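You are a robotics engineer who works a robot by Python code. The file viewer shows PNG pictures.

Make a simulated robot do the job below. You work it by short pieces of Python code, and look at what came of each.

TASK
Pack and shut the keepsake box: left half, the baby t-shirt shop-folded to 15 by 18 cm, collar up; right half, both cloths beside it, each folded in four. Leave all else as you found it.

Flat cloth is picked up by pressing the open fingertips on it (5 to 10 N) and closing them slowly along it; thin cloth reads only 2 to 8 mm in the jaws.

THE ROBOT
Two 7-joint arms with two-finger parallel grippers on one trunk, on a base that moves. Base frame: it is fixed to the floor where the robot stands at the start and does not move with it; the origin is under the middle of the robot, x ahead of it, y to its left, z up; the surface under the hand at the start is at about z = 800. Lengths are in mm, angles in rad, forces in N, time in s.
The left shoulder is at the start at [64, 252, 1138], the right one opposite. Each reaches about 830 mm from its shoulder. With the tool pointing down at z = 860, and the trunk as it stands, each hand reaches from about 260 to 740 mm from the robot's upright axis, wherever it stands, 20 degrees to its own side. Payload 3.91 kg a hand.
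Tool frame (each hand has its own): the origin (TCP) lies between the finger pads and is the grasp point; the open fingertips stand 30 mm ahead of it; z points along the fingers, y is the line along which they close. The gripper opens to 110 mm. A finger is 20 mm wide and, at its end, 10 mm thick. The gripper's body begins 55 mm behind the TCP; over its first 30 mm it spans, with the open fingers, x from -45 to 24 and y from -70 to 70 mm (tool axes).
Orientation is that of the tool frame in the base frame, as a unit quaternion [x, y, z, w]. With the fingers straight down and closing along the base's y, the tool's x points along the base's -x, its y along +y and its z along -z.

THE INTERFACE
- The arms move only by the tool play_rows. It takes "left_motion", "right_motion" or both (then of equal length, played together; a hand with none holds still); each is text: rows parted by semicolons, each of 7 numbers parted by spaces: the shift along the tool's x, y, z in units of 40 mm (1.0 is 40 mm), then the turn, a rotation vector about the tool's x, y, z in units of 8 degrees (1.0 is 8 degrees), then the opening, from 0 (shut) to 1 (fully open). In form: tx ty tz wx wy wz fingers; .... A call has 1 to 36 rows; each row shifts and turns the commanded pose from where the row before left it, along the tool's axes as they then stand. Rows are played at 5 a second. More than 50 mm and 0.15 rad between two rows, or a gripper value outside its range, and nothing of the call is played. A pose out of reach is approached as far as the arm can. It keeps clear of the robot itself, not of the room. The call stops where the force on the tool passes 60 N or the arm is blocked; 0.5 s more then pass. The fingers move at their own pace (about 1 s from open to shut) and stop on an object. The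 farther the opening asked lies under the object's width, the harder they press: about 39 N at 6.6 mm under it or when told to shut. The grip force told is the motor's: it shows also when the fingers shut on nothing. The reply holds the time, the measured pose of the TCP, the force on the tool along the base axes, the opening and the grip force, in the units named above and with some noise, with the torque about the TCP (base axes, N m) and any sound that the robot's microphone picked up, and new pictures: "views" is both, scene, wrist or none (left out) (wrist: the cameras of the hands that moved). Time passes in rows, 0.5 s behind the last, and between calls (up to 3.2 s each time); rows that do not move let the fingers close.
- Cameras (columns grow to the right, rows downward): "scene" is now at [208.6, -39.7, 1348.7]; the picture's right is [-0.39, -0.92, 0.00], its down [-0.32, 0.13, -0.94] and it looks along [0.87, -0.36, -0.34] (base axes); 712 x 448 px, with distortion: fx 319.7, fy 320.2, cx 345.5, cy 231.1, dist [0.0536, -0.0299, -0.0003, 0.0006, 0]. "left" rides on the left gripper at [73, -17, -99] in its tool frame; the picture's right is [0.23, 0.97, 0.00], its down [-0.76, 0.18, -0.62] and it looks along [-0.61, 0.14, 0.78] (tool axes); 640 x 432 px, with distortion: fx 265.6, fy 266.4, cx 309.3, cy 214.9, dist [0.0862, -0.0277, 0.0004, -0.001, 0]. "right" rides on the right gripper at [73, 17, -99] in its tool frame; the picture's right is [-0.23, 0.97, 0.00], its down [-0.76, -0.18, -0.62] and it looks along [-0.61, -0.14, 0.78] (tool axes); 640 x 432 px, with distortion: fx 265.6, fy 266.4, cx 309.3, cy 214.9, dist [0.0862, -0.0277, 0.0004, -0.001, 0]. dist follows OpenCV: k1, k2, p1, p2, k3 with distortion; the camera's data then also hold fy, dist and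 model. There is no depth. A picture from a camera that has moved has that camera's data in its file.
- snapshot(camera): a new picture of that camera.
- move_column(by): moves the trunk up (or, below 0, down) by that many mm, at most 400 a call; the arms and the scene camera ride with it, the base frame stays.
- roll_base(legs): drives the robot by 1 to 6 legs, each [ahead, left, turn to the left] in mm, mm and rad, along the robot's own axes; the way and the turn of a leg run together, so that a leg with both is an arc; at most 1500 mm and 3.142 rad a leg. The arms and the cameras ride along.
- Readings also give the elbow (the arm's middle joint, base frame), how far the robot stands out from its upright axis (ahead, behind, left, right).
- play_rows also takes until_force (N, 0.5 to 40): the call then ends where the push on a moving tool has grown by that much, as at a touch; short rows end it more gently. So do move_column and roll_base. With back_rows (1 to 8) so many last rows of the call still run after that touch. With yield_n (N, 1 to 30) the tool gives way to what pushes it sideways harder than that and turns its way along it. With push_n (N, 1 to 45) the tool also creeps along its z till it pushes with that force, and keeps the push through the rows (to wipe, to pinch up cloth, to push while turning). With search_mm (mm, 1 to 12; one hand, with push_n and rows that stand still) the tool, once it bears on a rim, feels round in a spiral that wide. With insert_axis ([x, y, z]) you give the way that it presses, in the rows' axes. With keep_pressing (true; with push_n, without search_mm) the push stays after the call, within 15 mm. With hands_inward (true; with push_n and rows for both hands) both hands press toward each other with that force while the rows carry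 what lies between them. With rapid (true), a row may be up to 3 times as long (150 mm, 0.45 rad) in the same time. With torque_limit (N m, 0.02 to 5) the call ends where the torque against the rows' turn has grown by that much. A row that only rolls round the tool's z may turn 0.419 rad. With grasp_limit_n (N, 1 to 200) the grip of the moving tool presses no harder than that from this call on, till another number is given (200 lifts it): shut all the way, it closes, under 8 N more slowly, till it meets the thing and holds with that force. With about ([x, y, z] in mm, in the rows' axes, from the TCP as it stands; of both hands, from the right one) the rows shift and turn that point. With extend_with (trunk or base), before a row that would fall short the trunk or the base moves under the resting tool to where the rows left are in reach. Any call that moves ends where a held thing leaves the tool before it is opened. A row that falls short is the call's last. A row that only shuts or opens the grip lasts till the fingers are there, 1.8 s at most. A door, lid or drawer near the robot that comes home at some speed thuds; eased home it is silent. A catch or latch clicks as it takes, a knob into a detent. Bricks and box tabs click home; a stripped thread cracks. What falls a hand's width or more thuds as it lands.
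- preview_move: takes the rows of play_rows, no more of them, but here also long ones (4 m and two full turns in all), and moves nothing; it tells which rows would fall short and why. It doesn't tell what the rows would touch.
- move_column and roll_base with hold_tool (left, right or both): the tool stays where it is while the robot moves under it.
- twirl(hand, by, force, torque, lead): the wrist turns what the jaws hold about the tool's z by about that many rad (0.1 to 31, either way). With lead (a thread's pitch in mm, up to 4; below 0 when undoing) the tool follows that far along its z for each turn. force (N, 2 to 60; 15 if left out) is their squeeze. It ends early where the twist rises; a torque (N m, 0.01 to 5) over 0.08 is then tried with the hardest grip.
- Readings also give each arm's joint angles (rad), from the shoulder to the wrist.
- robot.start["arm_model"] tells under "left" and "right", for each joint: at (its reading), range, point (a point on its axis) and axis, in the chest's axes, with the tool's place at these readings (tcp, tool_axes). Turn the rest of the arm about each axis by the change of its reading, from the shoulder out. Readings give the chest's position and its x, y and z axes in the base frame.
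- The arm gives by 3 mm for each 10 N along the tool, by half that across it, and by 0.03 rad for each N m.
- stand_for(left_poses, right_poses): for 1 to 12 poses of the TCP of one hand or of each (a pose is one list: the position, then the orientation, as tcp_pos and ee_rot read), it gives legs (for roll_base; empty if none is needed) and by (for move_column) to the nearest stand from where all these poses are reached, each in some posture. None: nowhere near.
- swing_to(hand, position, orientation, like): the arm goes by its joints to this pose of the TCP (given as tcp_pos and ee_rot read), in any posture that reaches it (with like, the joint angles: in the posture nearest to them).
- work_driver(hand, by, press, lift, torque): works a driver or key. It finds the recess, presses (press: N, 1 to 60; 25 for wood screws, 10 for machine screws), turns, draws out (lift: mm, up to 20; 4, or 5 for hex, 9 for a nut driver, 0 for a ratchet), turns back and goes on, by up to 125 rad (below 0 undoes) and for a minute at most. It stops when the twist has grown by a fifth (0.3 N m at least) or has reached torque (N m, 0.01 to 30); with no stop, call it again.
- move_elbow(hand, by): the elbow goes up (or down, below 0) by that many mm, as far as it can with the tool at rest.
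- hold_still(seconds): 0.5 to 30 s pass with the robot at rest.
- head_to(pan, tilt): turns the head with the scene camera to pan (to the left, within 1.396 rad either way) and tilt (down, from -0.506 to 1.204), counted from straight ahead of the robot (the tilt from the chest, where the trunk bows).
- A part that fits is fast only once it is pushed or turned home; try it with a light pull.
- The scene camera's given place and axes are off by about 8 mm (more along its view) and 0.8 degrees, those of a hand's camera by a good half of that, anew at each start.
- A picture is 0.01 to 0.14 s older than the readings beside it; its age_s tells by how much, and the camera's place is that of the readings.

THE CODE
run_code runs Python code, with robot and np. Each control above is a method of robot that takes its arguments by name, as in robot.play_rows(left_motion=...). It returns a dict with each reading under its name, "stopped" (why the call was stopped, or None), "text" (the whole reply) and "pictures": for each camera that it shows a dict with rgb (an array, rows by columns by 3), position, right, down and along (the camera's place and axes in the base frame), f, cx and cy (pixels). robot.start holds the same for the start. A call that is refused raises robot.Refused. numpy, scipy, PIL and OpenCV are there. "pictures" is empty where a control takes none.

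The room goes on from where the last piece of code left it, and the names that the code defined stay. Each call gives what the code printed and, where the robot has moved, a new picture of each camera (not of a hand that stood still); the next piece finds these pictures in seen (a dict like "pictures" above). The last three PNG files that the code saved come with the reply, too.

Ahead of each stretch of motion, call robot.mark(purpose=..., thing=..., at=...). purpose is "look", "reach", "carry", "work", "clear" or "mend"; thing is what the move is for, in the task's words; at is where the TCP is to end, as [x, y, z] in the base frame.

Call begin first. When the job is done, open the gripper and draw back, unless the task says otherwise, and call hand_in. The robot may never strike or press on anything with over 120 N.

Request:
begin()

```text
The code runs in /workdir/runs/start0.
clock: 0.0
left_tcp_pos: [295.9, -47.7, 1195.6]
left_ee_rot: [-0.004, 1.0, 0.0, 0.005]
left_ft_force: [0.0, 0.0, 0.0]
left_wrist_torque: [0.0, 0.0, 0.0]
left_finger_gap: 109.9
left_grasp_force: 0.0
left_joint angles: [2.566, 0.073, -1.276, 1.77, -0.986, 1.754, -1.304]
left_elbow: [346.9, 247.9, 1314.1]
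right_tcp_pos: [343.6, -363.9, 1117.6]
right_ee_rot: [0.004, 1.0, -0.001, 0.002]
right_ft_force: [0.0, 0.0, 0.0]
right_wrist_torque: [0.0, 0.0, 0.0]
right_finger_gap: 109.9
right_grasp_force: 0.1
right_joint angles: [0.417, 1.997, 0.421, 2.196, -1.021, 1.593, -2.398]
right_elbow: [97.8, -549.9, 1284.0]
trunk travel left (down, up): [-401.0, 113.0]
robot x, y, heading: [-1.9, 0.3, -0.005]
stands out: [420.0, 290.0, 320.0, 630.0]
chest position: [45.6, 0.1, 1146.6]
chest axes: [[0.8933, 0.0, -0.4494], [0.0, 1.0, 0.0], [0.4494, 0.0, 0.8933]]
head pan, tilt: [-0.396, 0.351]
at 0 s; pictures: scene, right, left
```

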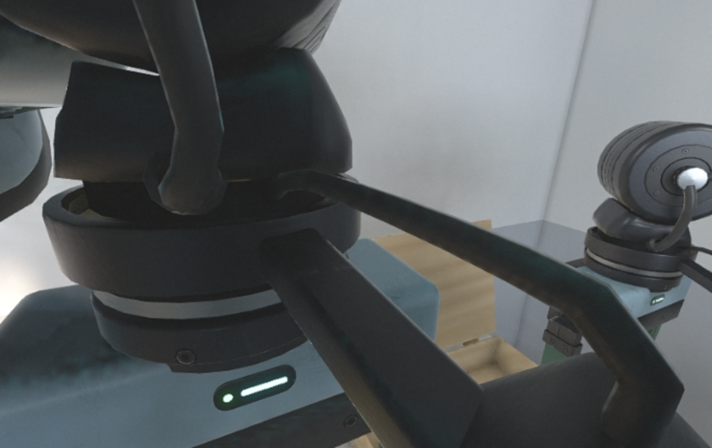

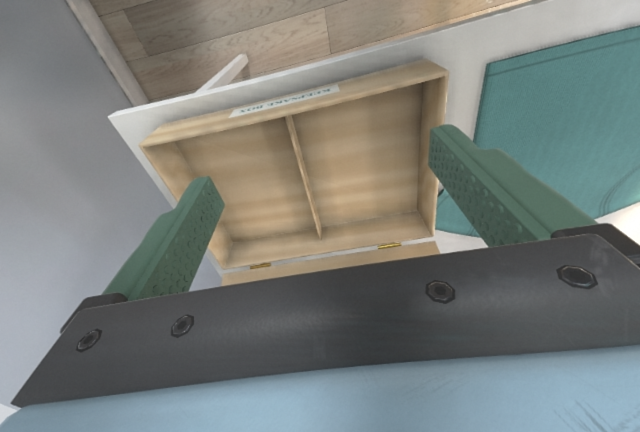

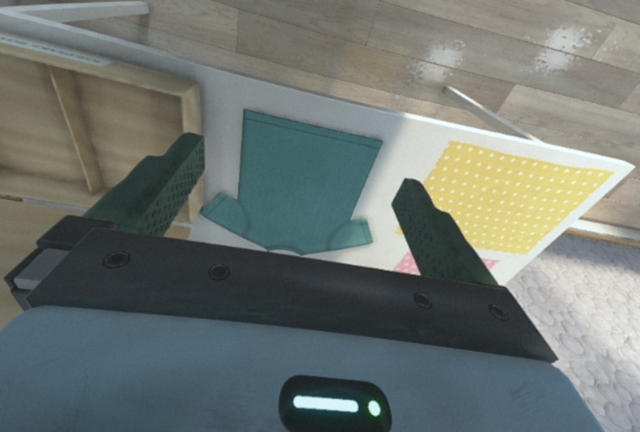

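```python
import pprint
s=robot.start
for k,v in s.items():
    if k!='pictures': print(k, ':', v)
for c,p in s['pictures'].items():
    print(c, {k:(v if k!='rgb' else v.shape) for k,v in p.items()})
print([m for m in dir(robot) if not m.startswith('_')])
from PIL import Image
for c in ['left','right']:
    im=Image.fromarray(s['pictures'][c]['rgb']); im.resize((1280,864),Image.LANCZOS).save(f'{c}0.png')
```

```text
stopped : None
text : clock: 0.0
left_tcp_pos: [295.9, -47.7, 1195.6]
left_ee_rot: [-0.004, 1.0, 0.0, 0.005]
left_ft_force: [0.0, 0.0, 0.0]
left_wrist_torque: [0.0, 0.0, 0.0]
left_finger_gap: 109.9
left_grasp_force: 0.0
left_joint angles: [2.566, 0.073, -1.276, 1.77, -0.986, 1.754, -1.304]
left_elbow: [346.9, 247.9, 1314.1]
right_tcp_pos: [343.6, -363.9, 1117.6]
right_ee_rot: [0.004, 1.0, -0.001, 0.002]
right_ft_force: [0.0, 0.0, 0.0]
right_wrist_torque: [0.0, 0.0, 0.0]
right_finger_gap: 109.9
right_grasp_force: 0.1
right_joint angles: [0.417, 1.997, 0.421, 2.196, -1.021, 1.593, -2.398]
right_elbow: [97.8, -549.9, 1284.0]
trunk travel left (down, up): [-401.0, 113.0]
robot x, y, heading: [-1.9, 0.3, -0.005]
stands out: [420.0, 290.0, 320.0, 630.0]
chest position: [45.6, 0.1, 1146.6]
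chest axes: [[0.8933, 0.0, -0.4494], [0.0, 1.0, 0.0], [0.4494, 0.0, 0.8933]]
head pan, tilt: [-0.396, 0.351]
clock : 0.0
left_tcp_pos : [295.9, -47.7, 1195.6]
left_ee_rot : [-0.004, 1.0, 0.0, 0.005]
left_ft_force : [0.0, 0.0, 0.0]
left_wrist_torque : [0.0, 0.0, 0.0]
left_finger_gap : 109.9
left_grasp_force : 0.0
left_joint angles : [2.566, 0.073, -1.276, 1.77, -0.986, 1.754, -1.304]
left_elbow : [346.9, 247.9, 1314.1]
right_tcp_pos : [343.6, -363.9, 1117.6]
right_ee_rot : [0.004, 1.0, -0.001, 0.002]
right_ft_force : [0.0, 0.0, 0.0]
right_wrist_torque : [0.0, 0.0, 0.0]
right_finger_gap : 109.9
right_grasp_force : 0.1
right_joint angles : [0.417, 1.997, 0.421, 2.196, -1.021, 1.593, -2.398]
right_elbow : [97.8, -549.9, 1284.0]
trunk travel left (down, up) : [-401.0, 113.0]
robot x, y, heading : [-1.9, 0.3, -0.005]
stands out : [420.0, 290.0, 320.0, 630.0]
chest position : [45.6, 0.1, 1146.6]
chest axes : [[0.8933, 0.0, -0.4494], [0.0, 1.0, 0.0], [0.4494, 0.0, 0.8933]]
head pan, tilt : [-0.396, 0.351]
arm_model : {'left': {'at': [2.56581, 0.0733, -1.27671, 1.76941, -0.98663, 1.75406, -1.30428], 'range': [[-1.15192, 2.96706], [-0.40143, 2.56563], [-2.56563, 2.56563], [0.03491, 2.51327], [-2.86234, 2.86234], [-2.00713, 2.00713], [-3.00197, 3.00197]], 'point': [[20.0, 182.0, 0.0], [20.0, 252.0, 0.0], [74.2, 259.3, 83.5], [194.6, 247.7, 284.9], [179.0, 150.8, 315.4], [114.7, -47.7, 325.3], [139.8, -47.7, 276.4]], 'axis': [[0.0, -1.0, 0.0], [-0.8388, 0.0, 0.5445], [-0.543, -0.0732, -0.8365], [0.8143, -0.2891, -0.5033], [0.3082, 0.9502, -0.0472], [0.8594, -0.2567, 0.4422], [-0.4574, 0.0008, 0.8893]], 'slides': [False, False, False, False, False, False, False], 'tcp': [201.6, -47.8, 156.3], 'tool_axes': [[-0.8892, -0.0068, -0.4574], [-0.0057, 1.0, -0.0038], [0.4574, -0.0008, -0.8893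]]}, 'right': {'at': [0.41644, 1.99578, 0.42132, 2.1958, -1.02154, 1.59261, -2.39861], 'range': [[-1.15192, 2.96706], [-0.40143, 2.56563], [-2.56563, 2.56563], [0.03491, 2.51327], [-2.86234, 2.86234], [-2.00713, 2.00713], [-3.00197, 3.00197]], 'point': [[20.0, -182.0, 0.0], [20.0, -252.0, 0.0], [3.4, -343.0, 37.7], [-15.0, -550.1, 146.8], [57.1, -503.5, 203.3], [193.3, -363.6, 277.5], [218.2, -363.7, 228.5]], 'axis': [[0.0, -1.0, 0.0], [-0.9146, 0.0, -0.4045], [-0.1668, -0.911, 0.3771], [-0.7103, 0.3763, 0.5949], [0.6522, 0.6698, 0.355], [-0.5967, 0.7425, -0.3045], [0.4532, -0.0014, -0.8914]], 'slides': [False, False, False, False, False, False, False], 'tcp': [279.4, -363.9, 108.1], 'tool_axes': [[-0.8914, 0.0089, -0.4532], [0.0086, 1.0, 0.0028], [0.4532, -0.0014, -0.8914]]}}
scene {'position': array([ 208.6,  -39.7, 1348.7]), 'right': array([-0.3859, -0.9225,  0.    ]), 'down': array([-0.3163,  0.1323, -0.9394]), 'along': array([ 0.8666, -0.3625, -0.3429]), 'f': 319.7, 'cx': 345.5, 'cy': 231.1, 'fy': 320.2, 'dist': array([ 0.0536, -0.0299, -0.0003,  0.0006,  0.    ]), 'model': 'radial', 'age_s': 0.104, 'rgb': (448, 712, 3)}
right {'position': array([ 269.8, -346. , 1215.6]), 'right': array([ 2.377e-01,  9.714e-01, -9.000e-04]), 'down': array([ 0.7558, -0.1844,  0.6282]), 'along': array([ 0.61  , -0.15  , -0.7781]), 'f': 265.6, 'cx': 309.3, 'cy': 214.9, 'fy': 266.4, 'dist': array([ 0.0862, -0.0277,  0.0004, -0.001 ,  0.    ]), 'model': 'radial', 'age_s': 0.082, 'rgb': (432, 640, 3)}
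left {'position': array([ 222.1,  -64.9, 1294. ]), 'right': array([-0.2322,  0.9727, -0.0041]), 'down': array([0.7538, 0.1826, 0.6312]), 'along': array([ 0.6146,  0.1435, -0.7757]), 'f': 265.6, 'cx': 309.3, 'cy': 214.9, 'fy': 266.4, 'dist': array([ 0.0862, -0.0277,  0.0004, -0.001 ,  0.    ]), 'model': 'radial', 'age_s': 0.086, 'rgb': (432, 640, 3)}
['Refused', 'start']
at 0 s; pictures: left0.png, right0.png
```

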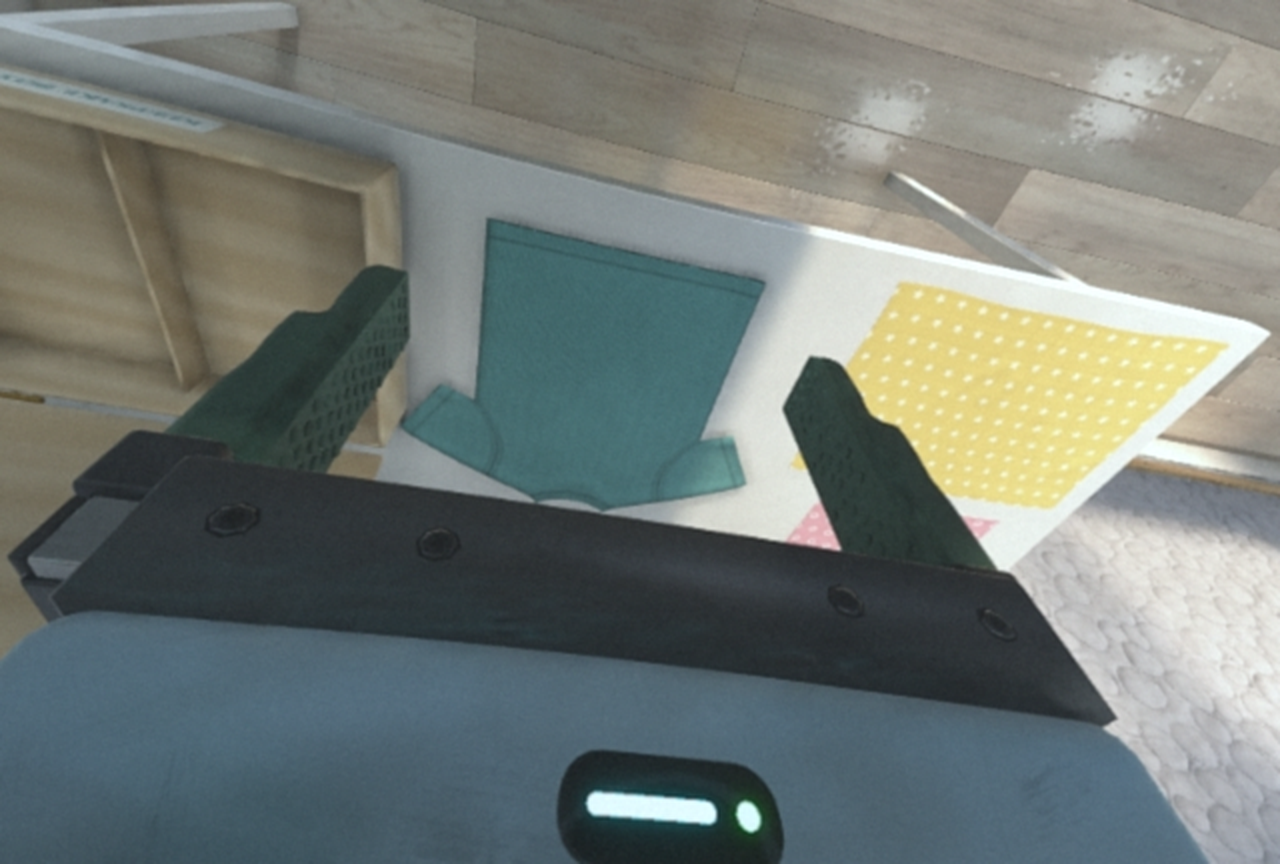

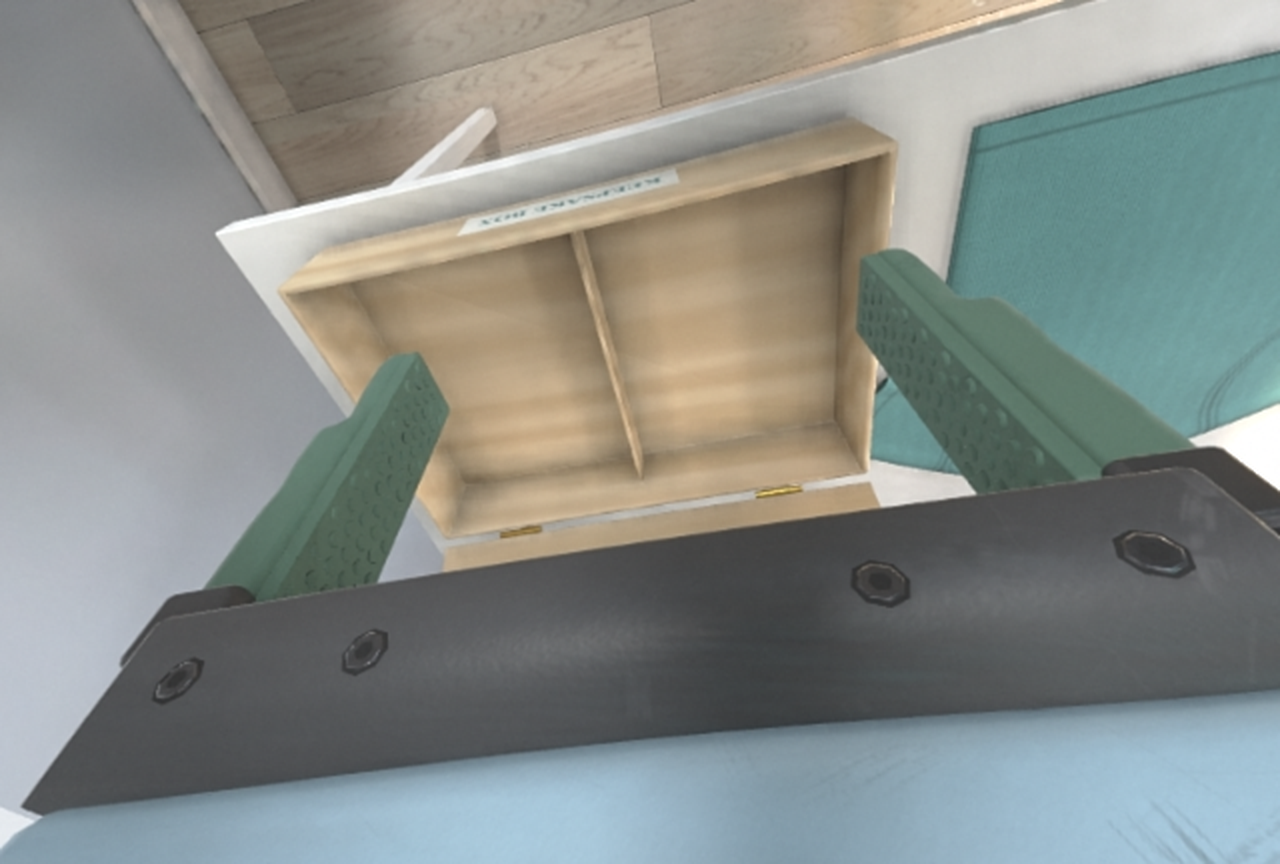

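```python
import cv2, numpy as np
from PIL import Image, ImageDraw
from scipy.spatial.transform import Rotation as Rot
np.set_printoptions(precision=1, suppress=True, linewidth=160)
def KD(p):
    return np.array([[p['f'],0,p['cx']],[0,p.get('fy',p['f']),p['cy']],[0,0,1.]]), np.array(p['dist'],float)
def Rm(p): return np.array([p['right'],p['down'],p['along']],float)
def ray(p,u,v):
    K,D=KD(p)
    n=cv2.undistortPointsIter(np.array([[[u,v]]],float),K,D,None,None,(cv2.TERM_CRITERIA_COUNT|cv2.TERM_CRITERIA_EPS,50,1e-9))[0,0]
    d=Rm(p).T@np.array([n[0],n[1],1.]); return d/np.linalg.norm(d)
def onz(p,u,v,z=800):
    d=ray(p,u,v); o=np.array(p['position'],float); return o+d*(z-o[2])/d[2]
def proj(p,P):
    K,D=KD(p); P=np.atleast_2d(np.array(P,float))
    c=(P-np.array(p['position']))@Rm(p).T
    x=c[:,0]/c[:,2]; y=c[:,1]/c[:,2]; r2=x*x+y*y
    k=1+D[0]*r2+D[1]*r2**2+D[4]*r2**3
    xd=x*k+2*D[2]*x*y+D[3]*(r2+2*x*x); yd=y*k+D[2]*(r2+2*y*y)+2*D[3]*x*y
    uv=np.stack([K[0,0]*xd+K[0,2],K[1,1]*yd+K[1,2]],1)
    uv[(c[:,2]<=0)|(r2>3.0)]=-1e4
    return uv
def tri(obs):
    A=np.zeros((3,3));b=np.zeros(3)
    for p,u,v in obs:
        d=ray(p,u,v);M=np.eye(3)-np.outer(d,d);A+=M;b+=M@np.array(p['position'])
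    X=np.linalg.solve(A,b)
    return X,[float(np.linalg.norm(np.cross(X-np.array(p['position']),ray(p,u,v)))) for p,u,v in obs]
def ortho(p,x0,x1,y0,y1,z=800,s=1.5,name=None,grid=50):
    # top view: up = +x, left = +y
    H=int((x1-x0)*s);W=int((y1-y0)*s)
    xs=x1-(np.arange(H)+.5)/s; ys=y1-(np.arange(W)+.5)/s
    X,Y=np.meshgrid(xs,ys,indexing='ij')
    uv=proj(p,np.stack([X.ravel(),Y.ravel(),np.full(X.size,z)],1)).astype(np.float32)
    im=cv2.remap(p['rgb'],uv[:,0].reshape(H,W),uv[:,1].reshape(H,W),cv2.INTER_CUBIC)
    I=Image.fromarray(im)
    if grid:
        d=ImageDraw.Draw(I,'RGBA')
        for x in range(int(np.ceil(x0/grid))*grid,int(x1)+1,grid):
            d.line([(0,(x1-x)*s),(W,(x1-x)*s)],fill=(255,0,0,70)); d.text((2,(x1-x)*s+1),str(x),fill=(255,0,0,255))
        for y in range(int(np.ceil(y0/grid))*grid,int(y1)+1,grid):
            d.line([((y1-y)*s,0),((y1-y)*s,H)],fill=(255,0,0,70)); d.text(((y1-y)*s+2,2),str(y),fill=(255,0,0,255))
    if name: I.save(name)
    return im
L0=s['pictures']['left'];R0=s['pictures']['right']
for n,(ul,vl),(ur,vr) in [('hem R',(488,219),(975,128)),('box near left top',(364,192),(897,147)),('box nl bottom',(396,165),(852,117)),('div near',(103,135),(578,233)),('div far',(185,389),(640,478))]:
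    print(n,tri([(L0,ul/2-.25,vl/2-.25),(R0,ur/2-.25,vr/2-.25)]))
ortho(L0,200,850,-700,750,s=1,name='o1.png');ortho(R0,200,850,-700,750,s=1,name='o2.png');
```

```text
hem R (array([ 396.8, -141.4,  816.7]), [1.4733301103918481, 1.4733301103918794])
box near left top (array([ 373.7, -215.7,  887.2]), [1.8298854982133421, 1.8298854982134396])
box nl bottom (array([ 372. , -216.1,  815.3]), [2.942046790433267, 2.9420467904333116])
div near (array([ 389.9, -402.1,  851.1]), [5.992334364136642, 5.992334364136445])
div far (array([ 629.3, -413. ,  840.4]), [1.8032823365013397, 1.8032823365012618])
at 0 s; pictures: o1.png, o2.png
```

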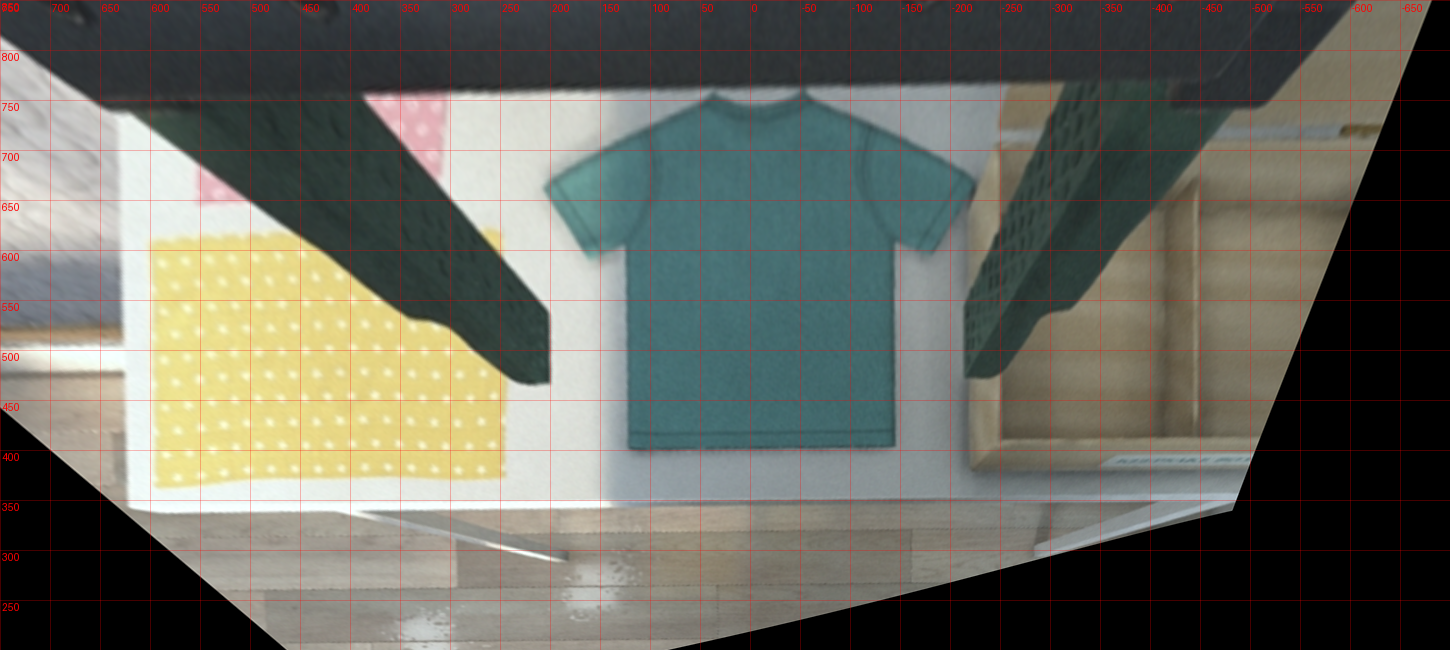

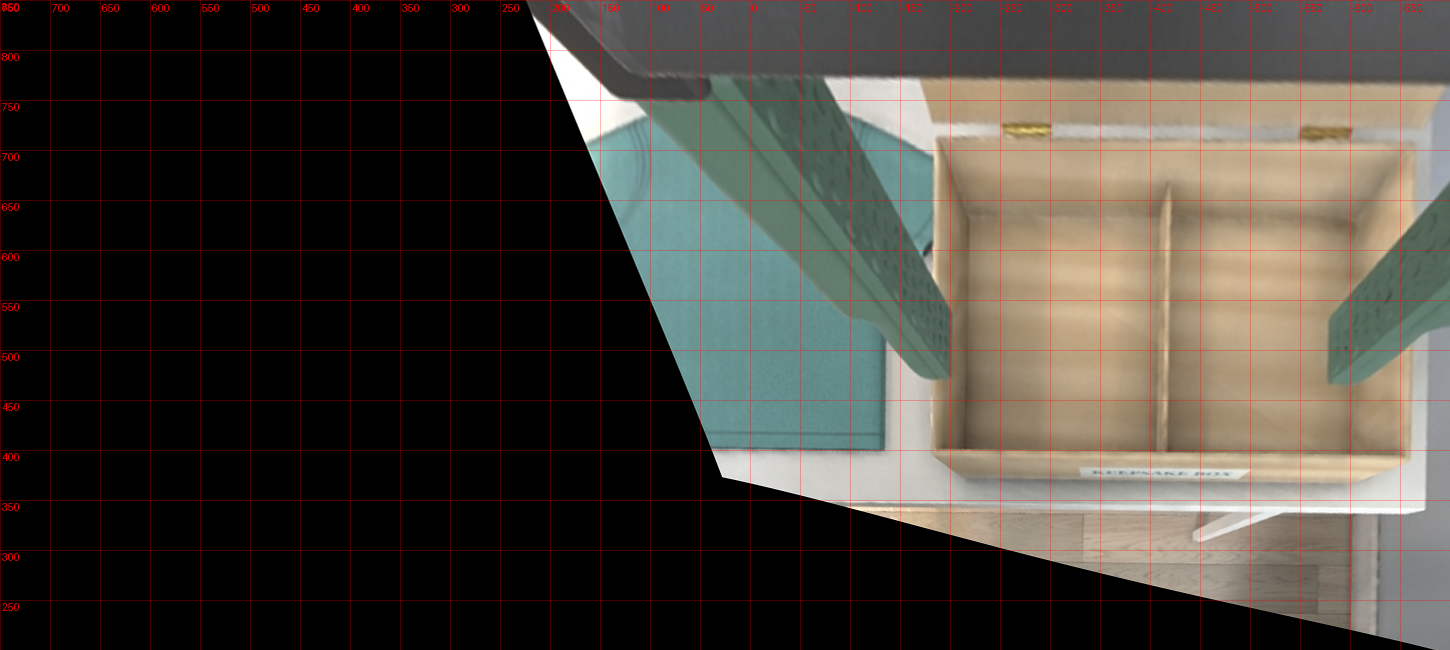

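```python
st=dict(robot.start)
def upd(r):
    for k,v in r.items():
        if k!='pictures': st[k]=v
    return r
def pose(h): return np.array(st[h+'_tcp_pos'],float), Rot.from_quat(st[h+'_ee_rot'])
DOWN=Rot.from_quat([0,1,0,0])
def ori(yaw=0,rx=0,ry=0):
    # fingers down, turned by yaw about z, then leaned about base x and y (deg)
    return Rot.from_euler('y',ry,degrees=True)*Rot.from_euler('x',rx,degrees=True)*Rot.from_euler('z',yaw,degrees=True)*DOWN
def torows(h,path,start=None):
    p,R=start if start else pose(h); out=[]
    for q,Q,g in path:
        t=R.inv().apply(np.array(q,float)-p)/40; w=np.degrees((R.inv()*Q).as_rotvec())/8
        out.append(' '.join(f'{x:.4f}' for x in [*t,*w,min(1,max(0,g/110))])); p,R=np.array(q,float),Q
    return '; '.join(out)
def ease(n,a=0.25):
    t=(np.arange(n)+.5)/n
    v=np.minimum(1,np.minimum(t,1-t)/a) if a>0 else np.ones(n)
    v=0.25+0.75*v
    return np.cumsum(v)/v.sum()
def bez(pts,u):
    P=[np.array(p,float) for p in pts]
    while len(P)>1: P=[a*(1-u)+b*u for a,b in zip(P[:-1],P[1:])]
    return P[0]
def curve(pts,R0,R1,g0,g1,n,a=0.25,rs=(0,1),gs=(0,1)):
    us=np.linspace(0,1,200); C=np.array([bez(pts,u) for u in us]); L=np.r_[0,np.cumsum(np.linalg.norm(np.diff(C,axis=0),axis=1))]
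    rv=(R0.inv()*R1).as_rotvec() if isinstance(R1,Rot) else np.array(R1); out=[]
    for e in ease(n,a):
        u=np.interp(e*L[-1],L,us) if L[-1]>1e-6 else e
        fr=np.clip((e-rs[0])/(rs[1]-rs[0]),0,1); fg=np.clip((e-gs[0])/(gs[1]-gs[0]),0,1)
        out.append((bez(pts,u),R0*Rot.from_rotvec(rv*fr),g0+(g1-g0)*fg))
    return out
def brief(r):
    print('stopped:',r.get('stopped'))
    for h in ['left','right']:
        R=Rot.from_quat(st[h+'_ee_rot'])
        print(h,'pos',st[h+'_tcp_pos'],'z',np.round(R.apply([0,0,1]),2).tolist(),'y',np.round(R.apply([0,1,0]),2).tolist(),'F',st[h+'_ft_force'],'gap',st[h+'_finger_gap'],'grip',st[h+'_grasp_force'],'elb',st[h+'_elbow'],'q',st[h+'_joint angles'])
    known=('left_','right_','clock','trunk travel','stands out','chest axes','head pan')
    print(' | '.join(l for l in r['text'].split('\n') if not l.startswith(known)))
def play(L=None,R=None,show=True,**kw):
    a={}
    if L: a['left_motion']=torows('left',L)
    if R: a['right_motion']=torows('right',R)
    r=upd(robot.play_rows(**a,**kw))
    if show: brief(r)
    return r
def prev(L=None,R=None):
    a={}
    if L: a['left_motion']=torows('left',L)
    if R: a['right_motion']=torows('right',R)
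    r=robot.preview_move(**a); print(r['text']); return r
def snap(c): return robot.snapshot(camera=c)['pictures'][c]
p,R=pose('left')
path=curve([p,[400,120,1180],[470,300,1060]],R,DOWN,110,60,12)
prev(L=path)
```

```text
every row is in reach
at 0 s; pictures: scene
```

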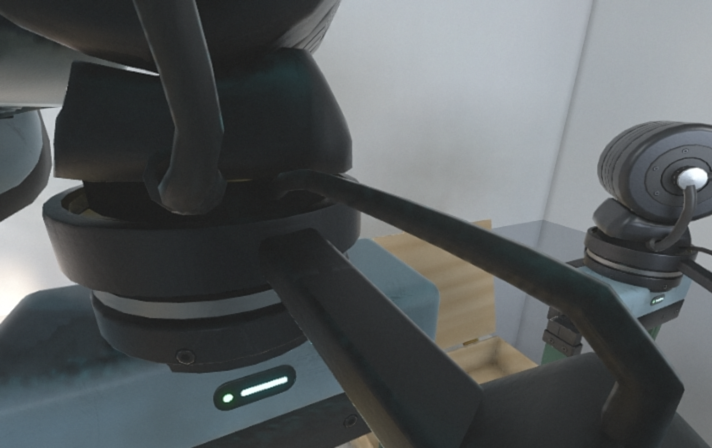

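```python
robot.mark(purpose='reach',thing='baby t-shirt, left sleeve',at=[470,300,1060])
r=play(L=path)
r=upd(robot.head_to(pan=0.0,tilt=0.95)); S1=r['pictures']['scene']
print(r['text']); print({k:v for k,v in S1.items() if k!='rgb'})
L1=snap('left')
Image.fromarray(S1['rgb']).resize((1424,896),Image.LANCZOS).save('s1.png')
ortho(S1,250,1050,-750,750,s=1,name='o1.png');
```

```text
stopped: None
left pos [470.3, 299.9, 1059.5] z [-0.0, -0.01, -1.0] y [0.0, 1.0, -0.01] F [0.1, -0.1, -0.2] gap 59.1 grip 0.0 elb [259.1, 517.8, 1187.8] q [2.292, 1.011, -1.548, 1.887, -1.363, 1.747, -2.246]
right pos [343.6, -364.0, 1117.6] z [0.01, -0.0, -1.0] y [0.01, 1.0, -0.0] F [-0.1, 0.1, 0.2] gap 109.9 grip 0.0 elb [97.8, -549.9, 1284.0] q [0.419, 1.997, 0.422, 2.194, -1.019, 1.595, -2.398]
left joints allow a turn about the tool's z of: [0.698, -5.236] | robot x, y, heading: [-1.9, 0.3, -0.005] | chest position: [45.7, -0.1, 1145.8]
clock: 4.5
left_tcp_pos: [470.3, 299.7, 1059.8]
left_ee_rot: [0.001, 1.0, -0.003, 0.0]
left_ft_force: [-0.1, -0.1, -0.1]
left_wrist_torque: [0.01, -0.01, 0.01]
left_finger_gap: 59.1
left_grasp_force: 0.1
left_joint angles: [2.292, 1.011, -1.548, 1.887, -1.363, 1.749, -2.246]
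left_elbow: [259.9, 518.0, 1188.0]
right_tcp_pos: [343.7, -363.9, 1117.6]
right_ee_rot: [0.004, 1.0, -0.001, 0.002]
right_ft_force: [0.1, 0.0, 0.2]
right_wrist_torque: [0.0, 0.0, 0.0]
right_finger_gap: 109.9
right_grasp_force: 0.3
right_joint angles: [0.419, 1.997, 0.422, 2.194, -1.019, 1.595, -2.398]
right_elbow: [97.8, -549.9, 1284.0]
trunk travel left (down, up): [-401.0, 113.0]
robot x, y, heading: [-1.9, 0.3, -0.005]
stands out: [520.0, 290.0, 590.0, 630.0]
chest position: [45.8, 0.0, 1145.8]
chest axes: [[0.8927, 0.0, -0.4507], [0.0, 1.0, 0.0], [0.4507, 0.0, 0.8927]]
head pan, tilt: [0.002, 0.951]
{'position': array([ 192.8,    0.1, 1291.4]), 'right': array([ 0., -1.,  0.]), 'down': array([-0.8, -0. , -0.6]), 'along': array([ 0.6,  0. , -0.8]), 'f': 319.7, 'cx': 345.5, 'cy': 231.1, 'fy': 320.2, 'dist': array([ 0.1, -0. , -0. ,  0. ,  0. ]), 'model': 'radial', 'age_s': 0.089}
at 4 s; pictures: scene, left, s1.png, o1.png
```

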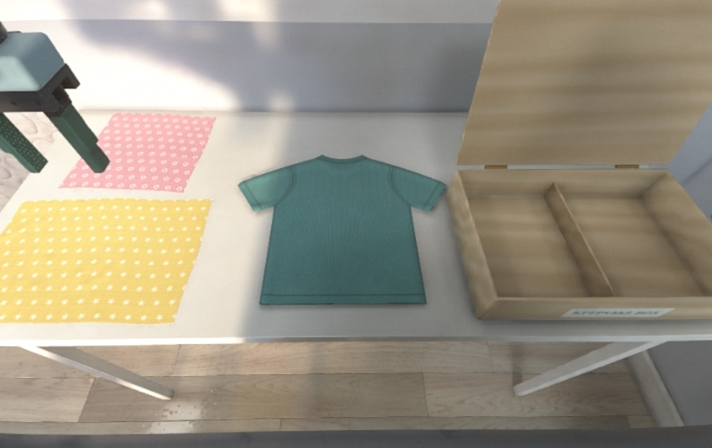

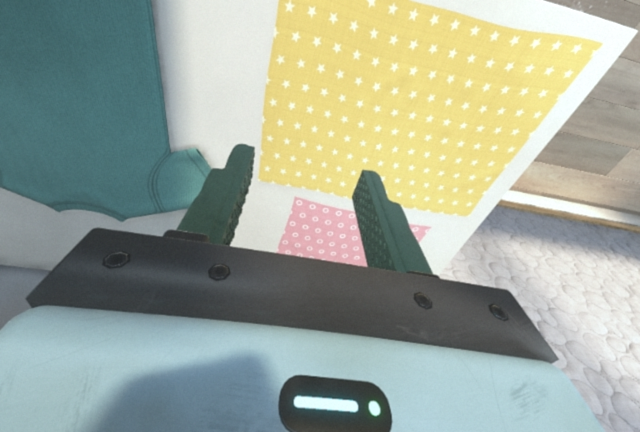

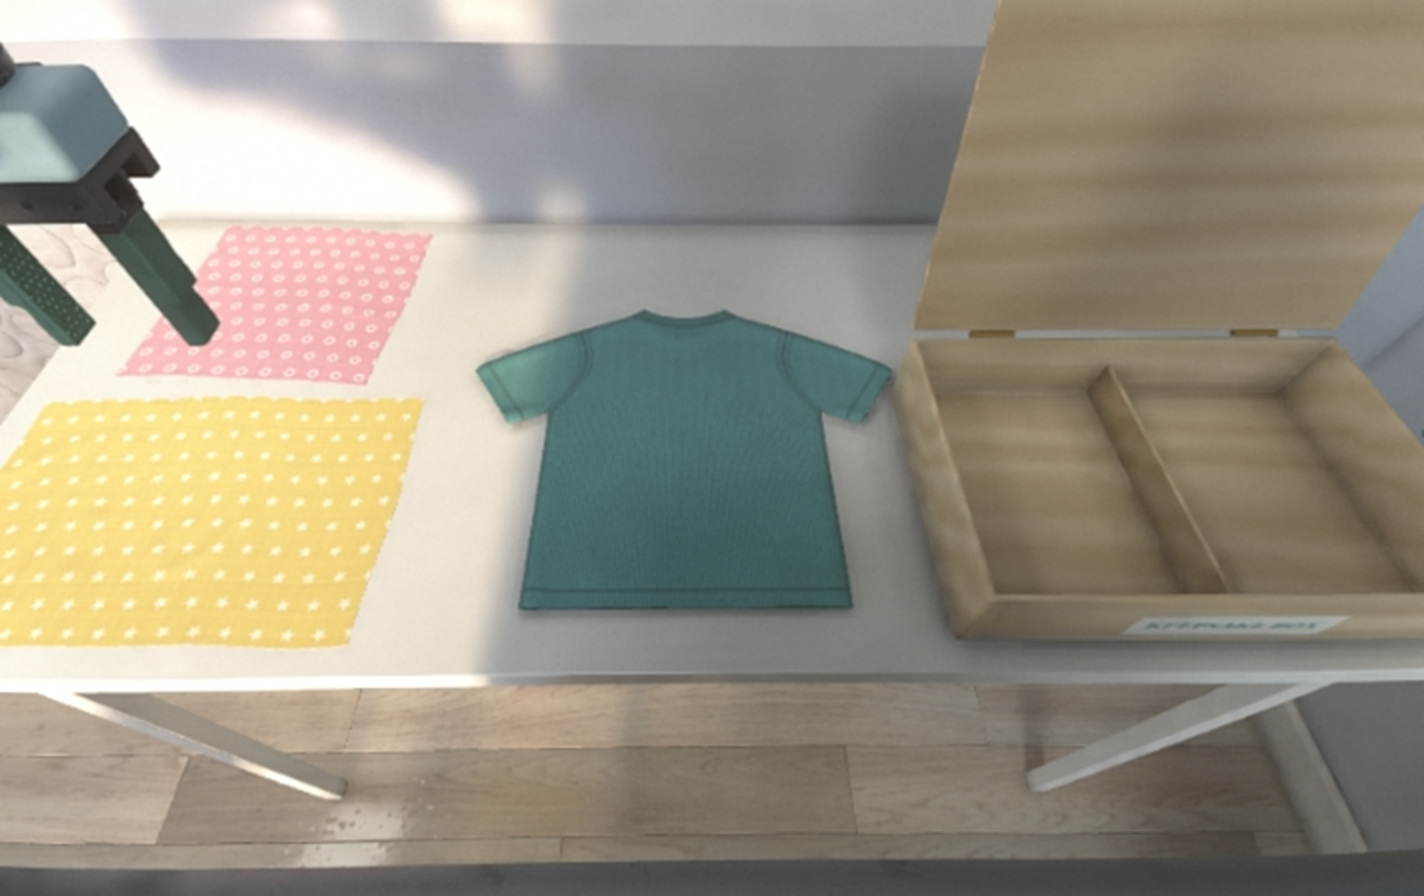

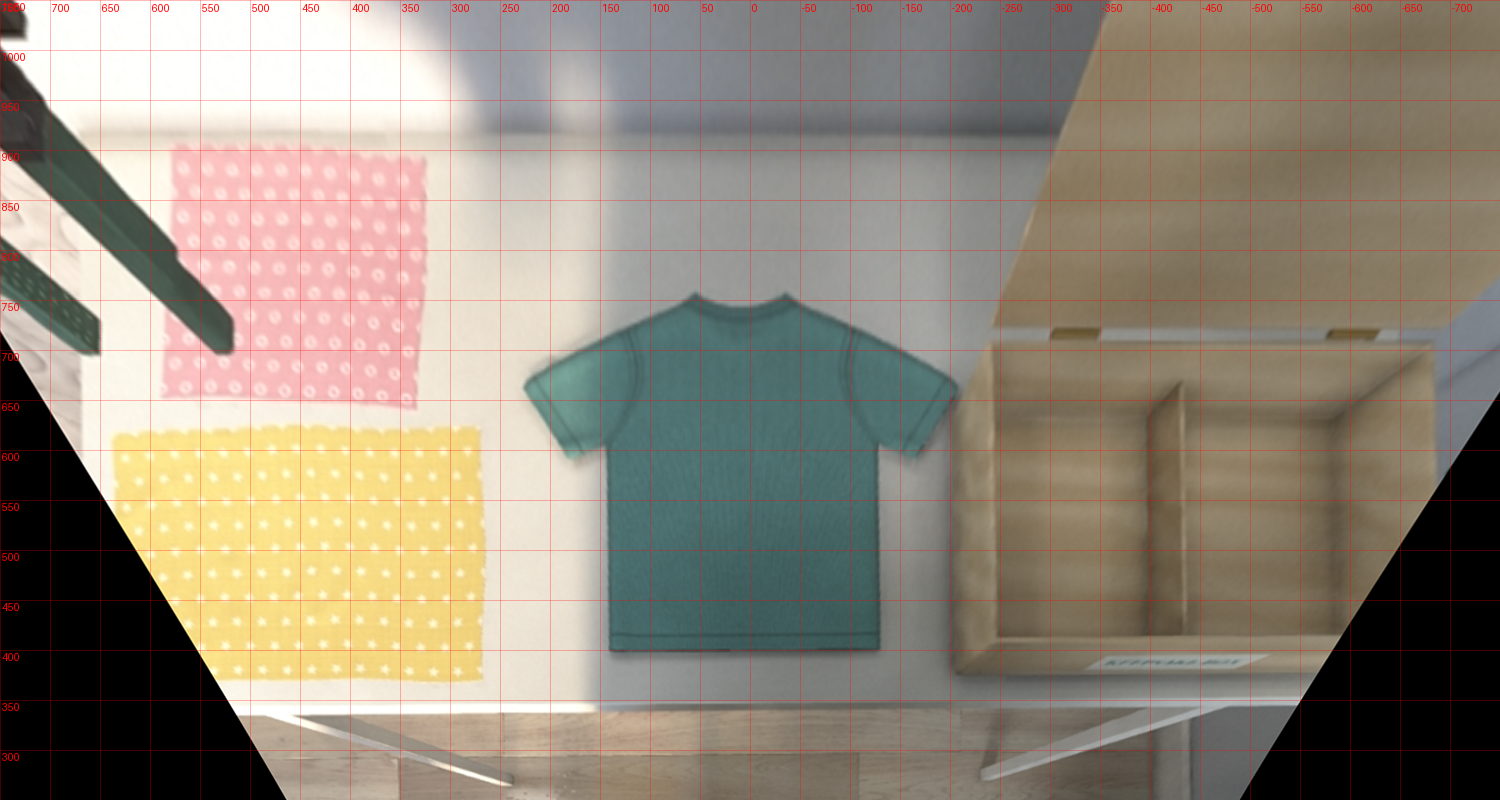

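```python
def avg(c,n=4):
    ps=[snap(c) for _ in range(n)]; p=dict(ps[-1]); p['rgb']=np.mean([q['rgb'].astype(float) for q in ps],0).round().astype(np.uint8); return p
def crop(p,u0,v0,u1,v1,k,name,grid=0,pts=None):
    I=Image.fromarray(p['rgb'][v0:v1,u0:u1]).resize(((u1-u0)*k,(v1-v0)*k),Image.BICUBIC)
    d=ImageDraw.Draw(I,'RGBA')
    if grid:
        for u in range(-(-u0//grid)*grid,u1,grid): d.line([((u-u0+.5)*k,0),((u-u0+.5)*k,I.size[1])],fill=(255,0,0,50)); d.text(((u-u0+.5)*k+2,2),str(u),fill=(255,0,0,255))
        for v in range(-(-v0//grid)*grid,v1,grid): d.line([(0,(v-v0+.5)*k),(I.size[0],(v-v0+.5)*k)],fill=(255,0,0,50)); d.text((2,(v-v0+.5)*k+1),str(v),fill=(255,0,0,255))
    if pts is not None:
        for u,v in pts:
            x,y=(u-u0+.5)*k,(v-v0+.5)*k; d.ellipse([x-3,y-3,x+3,y+3],outline=(255,0,255,255))
    I.save(name)
S1=avg('scene'); L1=avg('left'); R1=avg('right')
crop(S1,225,140,465,320,6,'a.png',20)
crop(L1,0,0,320,260,4,'b.png',20)
crop(L0,180,90,400,270,6,'c.png',20)
```

```text
at 4 s; pictures: a.png, b.png, c.png
```

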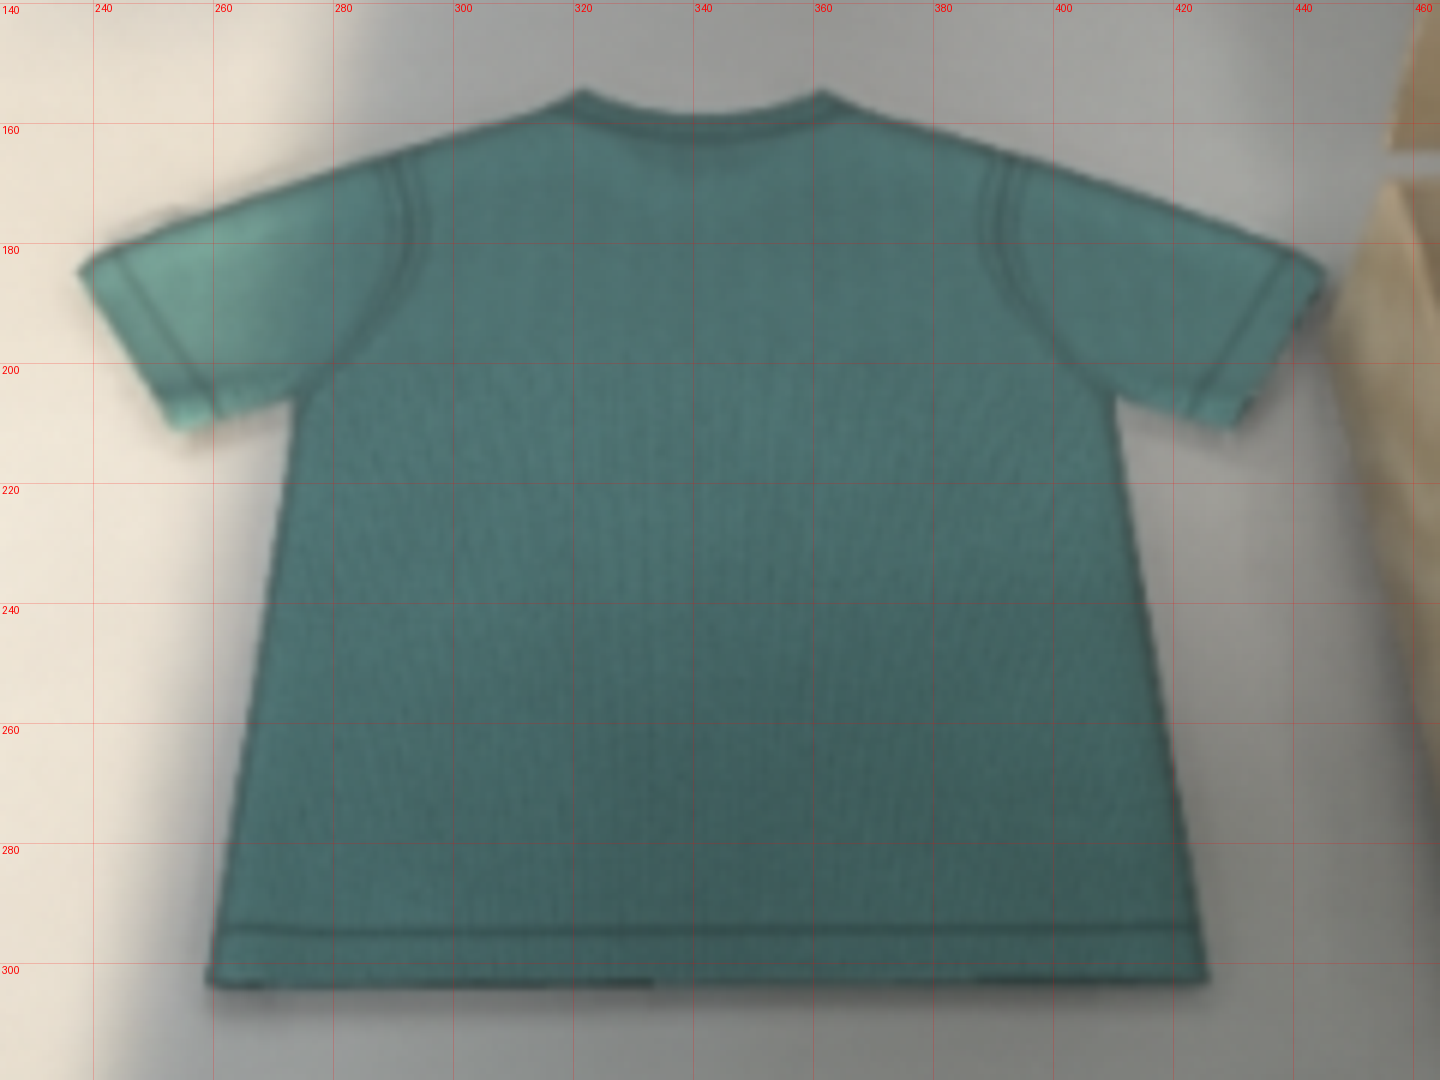

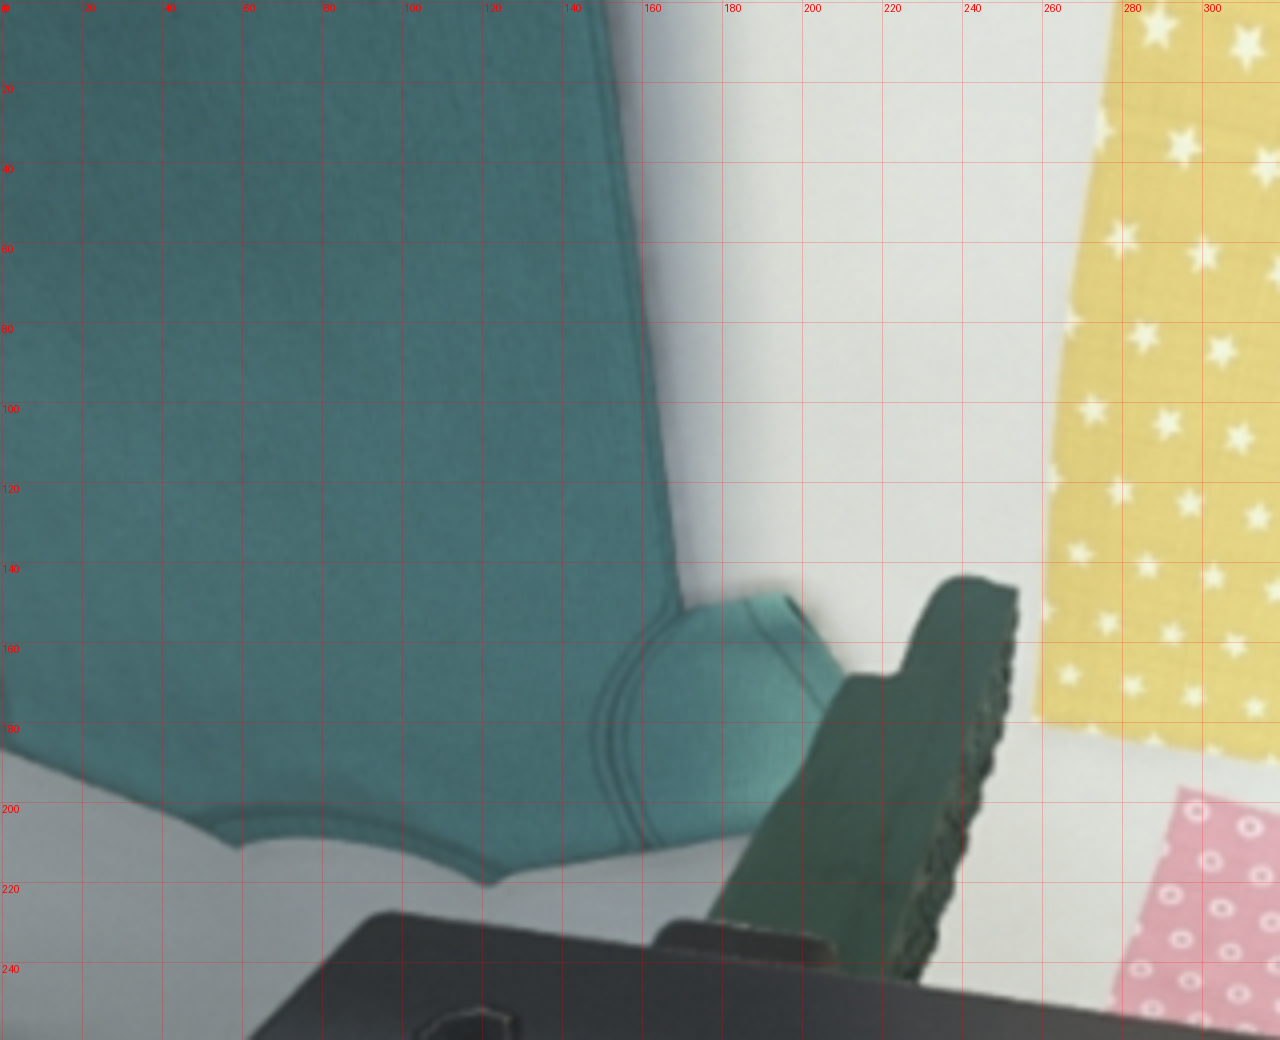

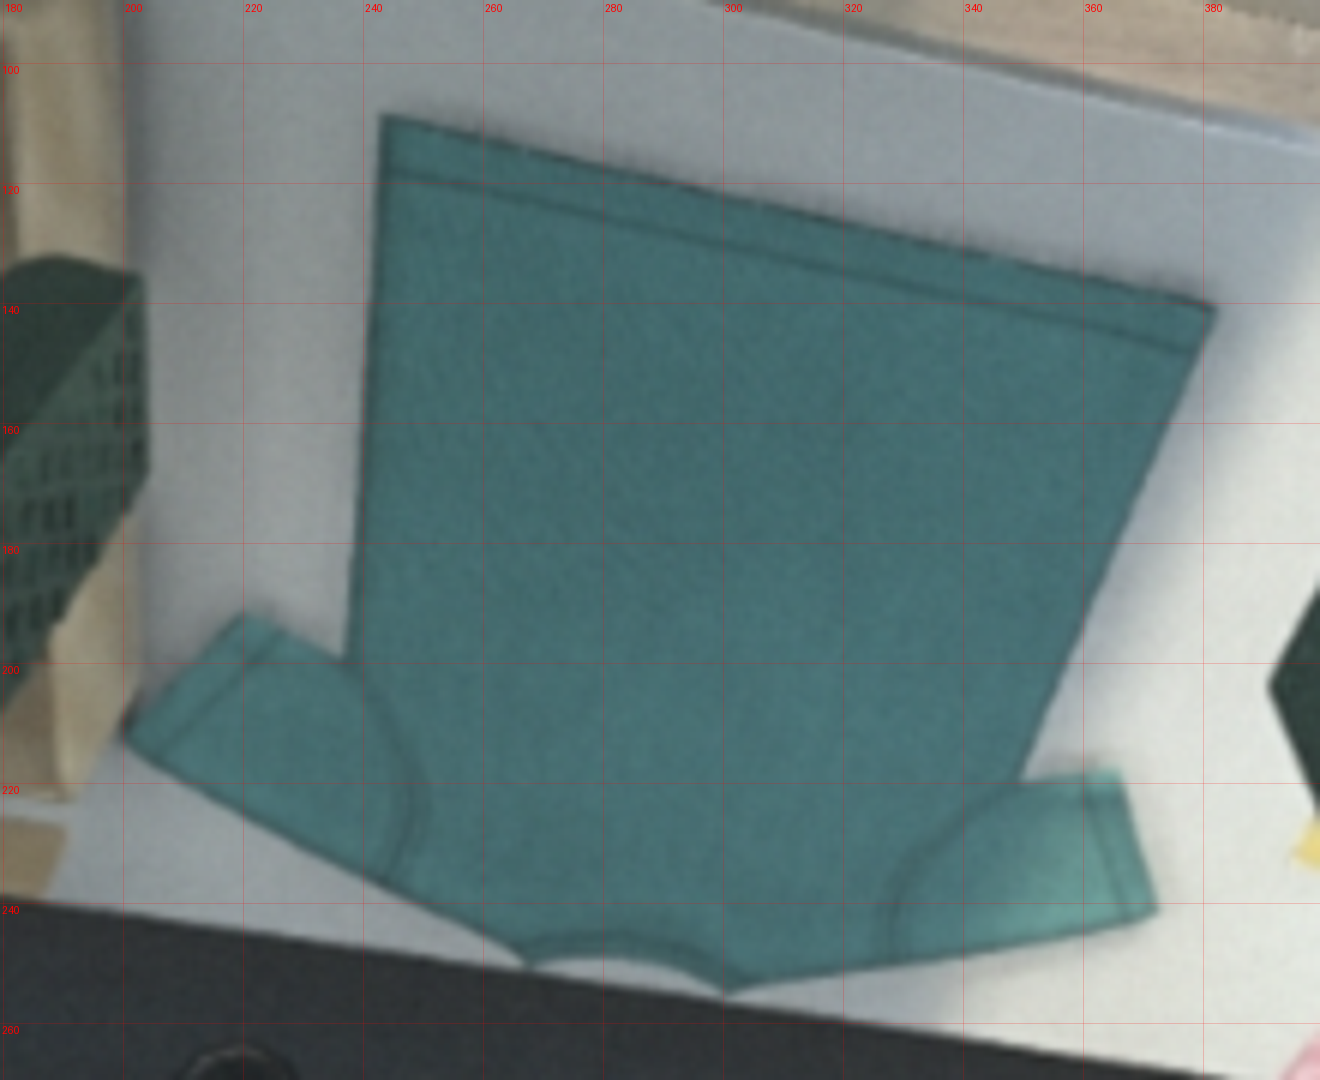

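```python
crop(S1,430,140,712,340,5,'a.png',20)
crop(R1,120,40,500,300,4,'b.png',20)
crop(S1,0,90,240,340,5,'c.png',20)
```

```text
at 4 s; pictures: a.png, b.png, c.png
```

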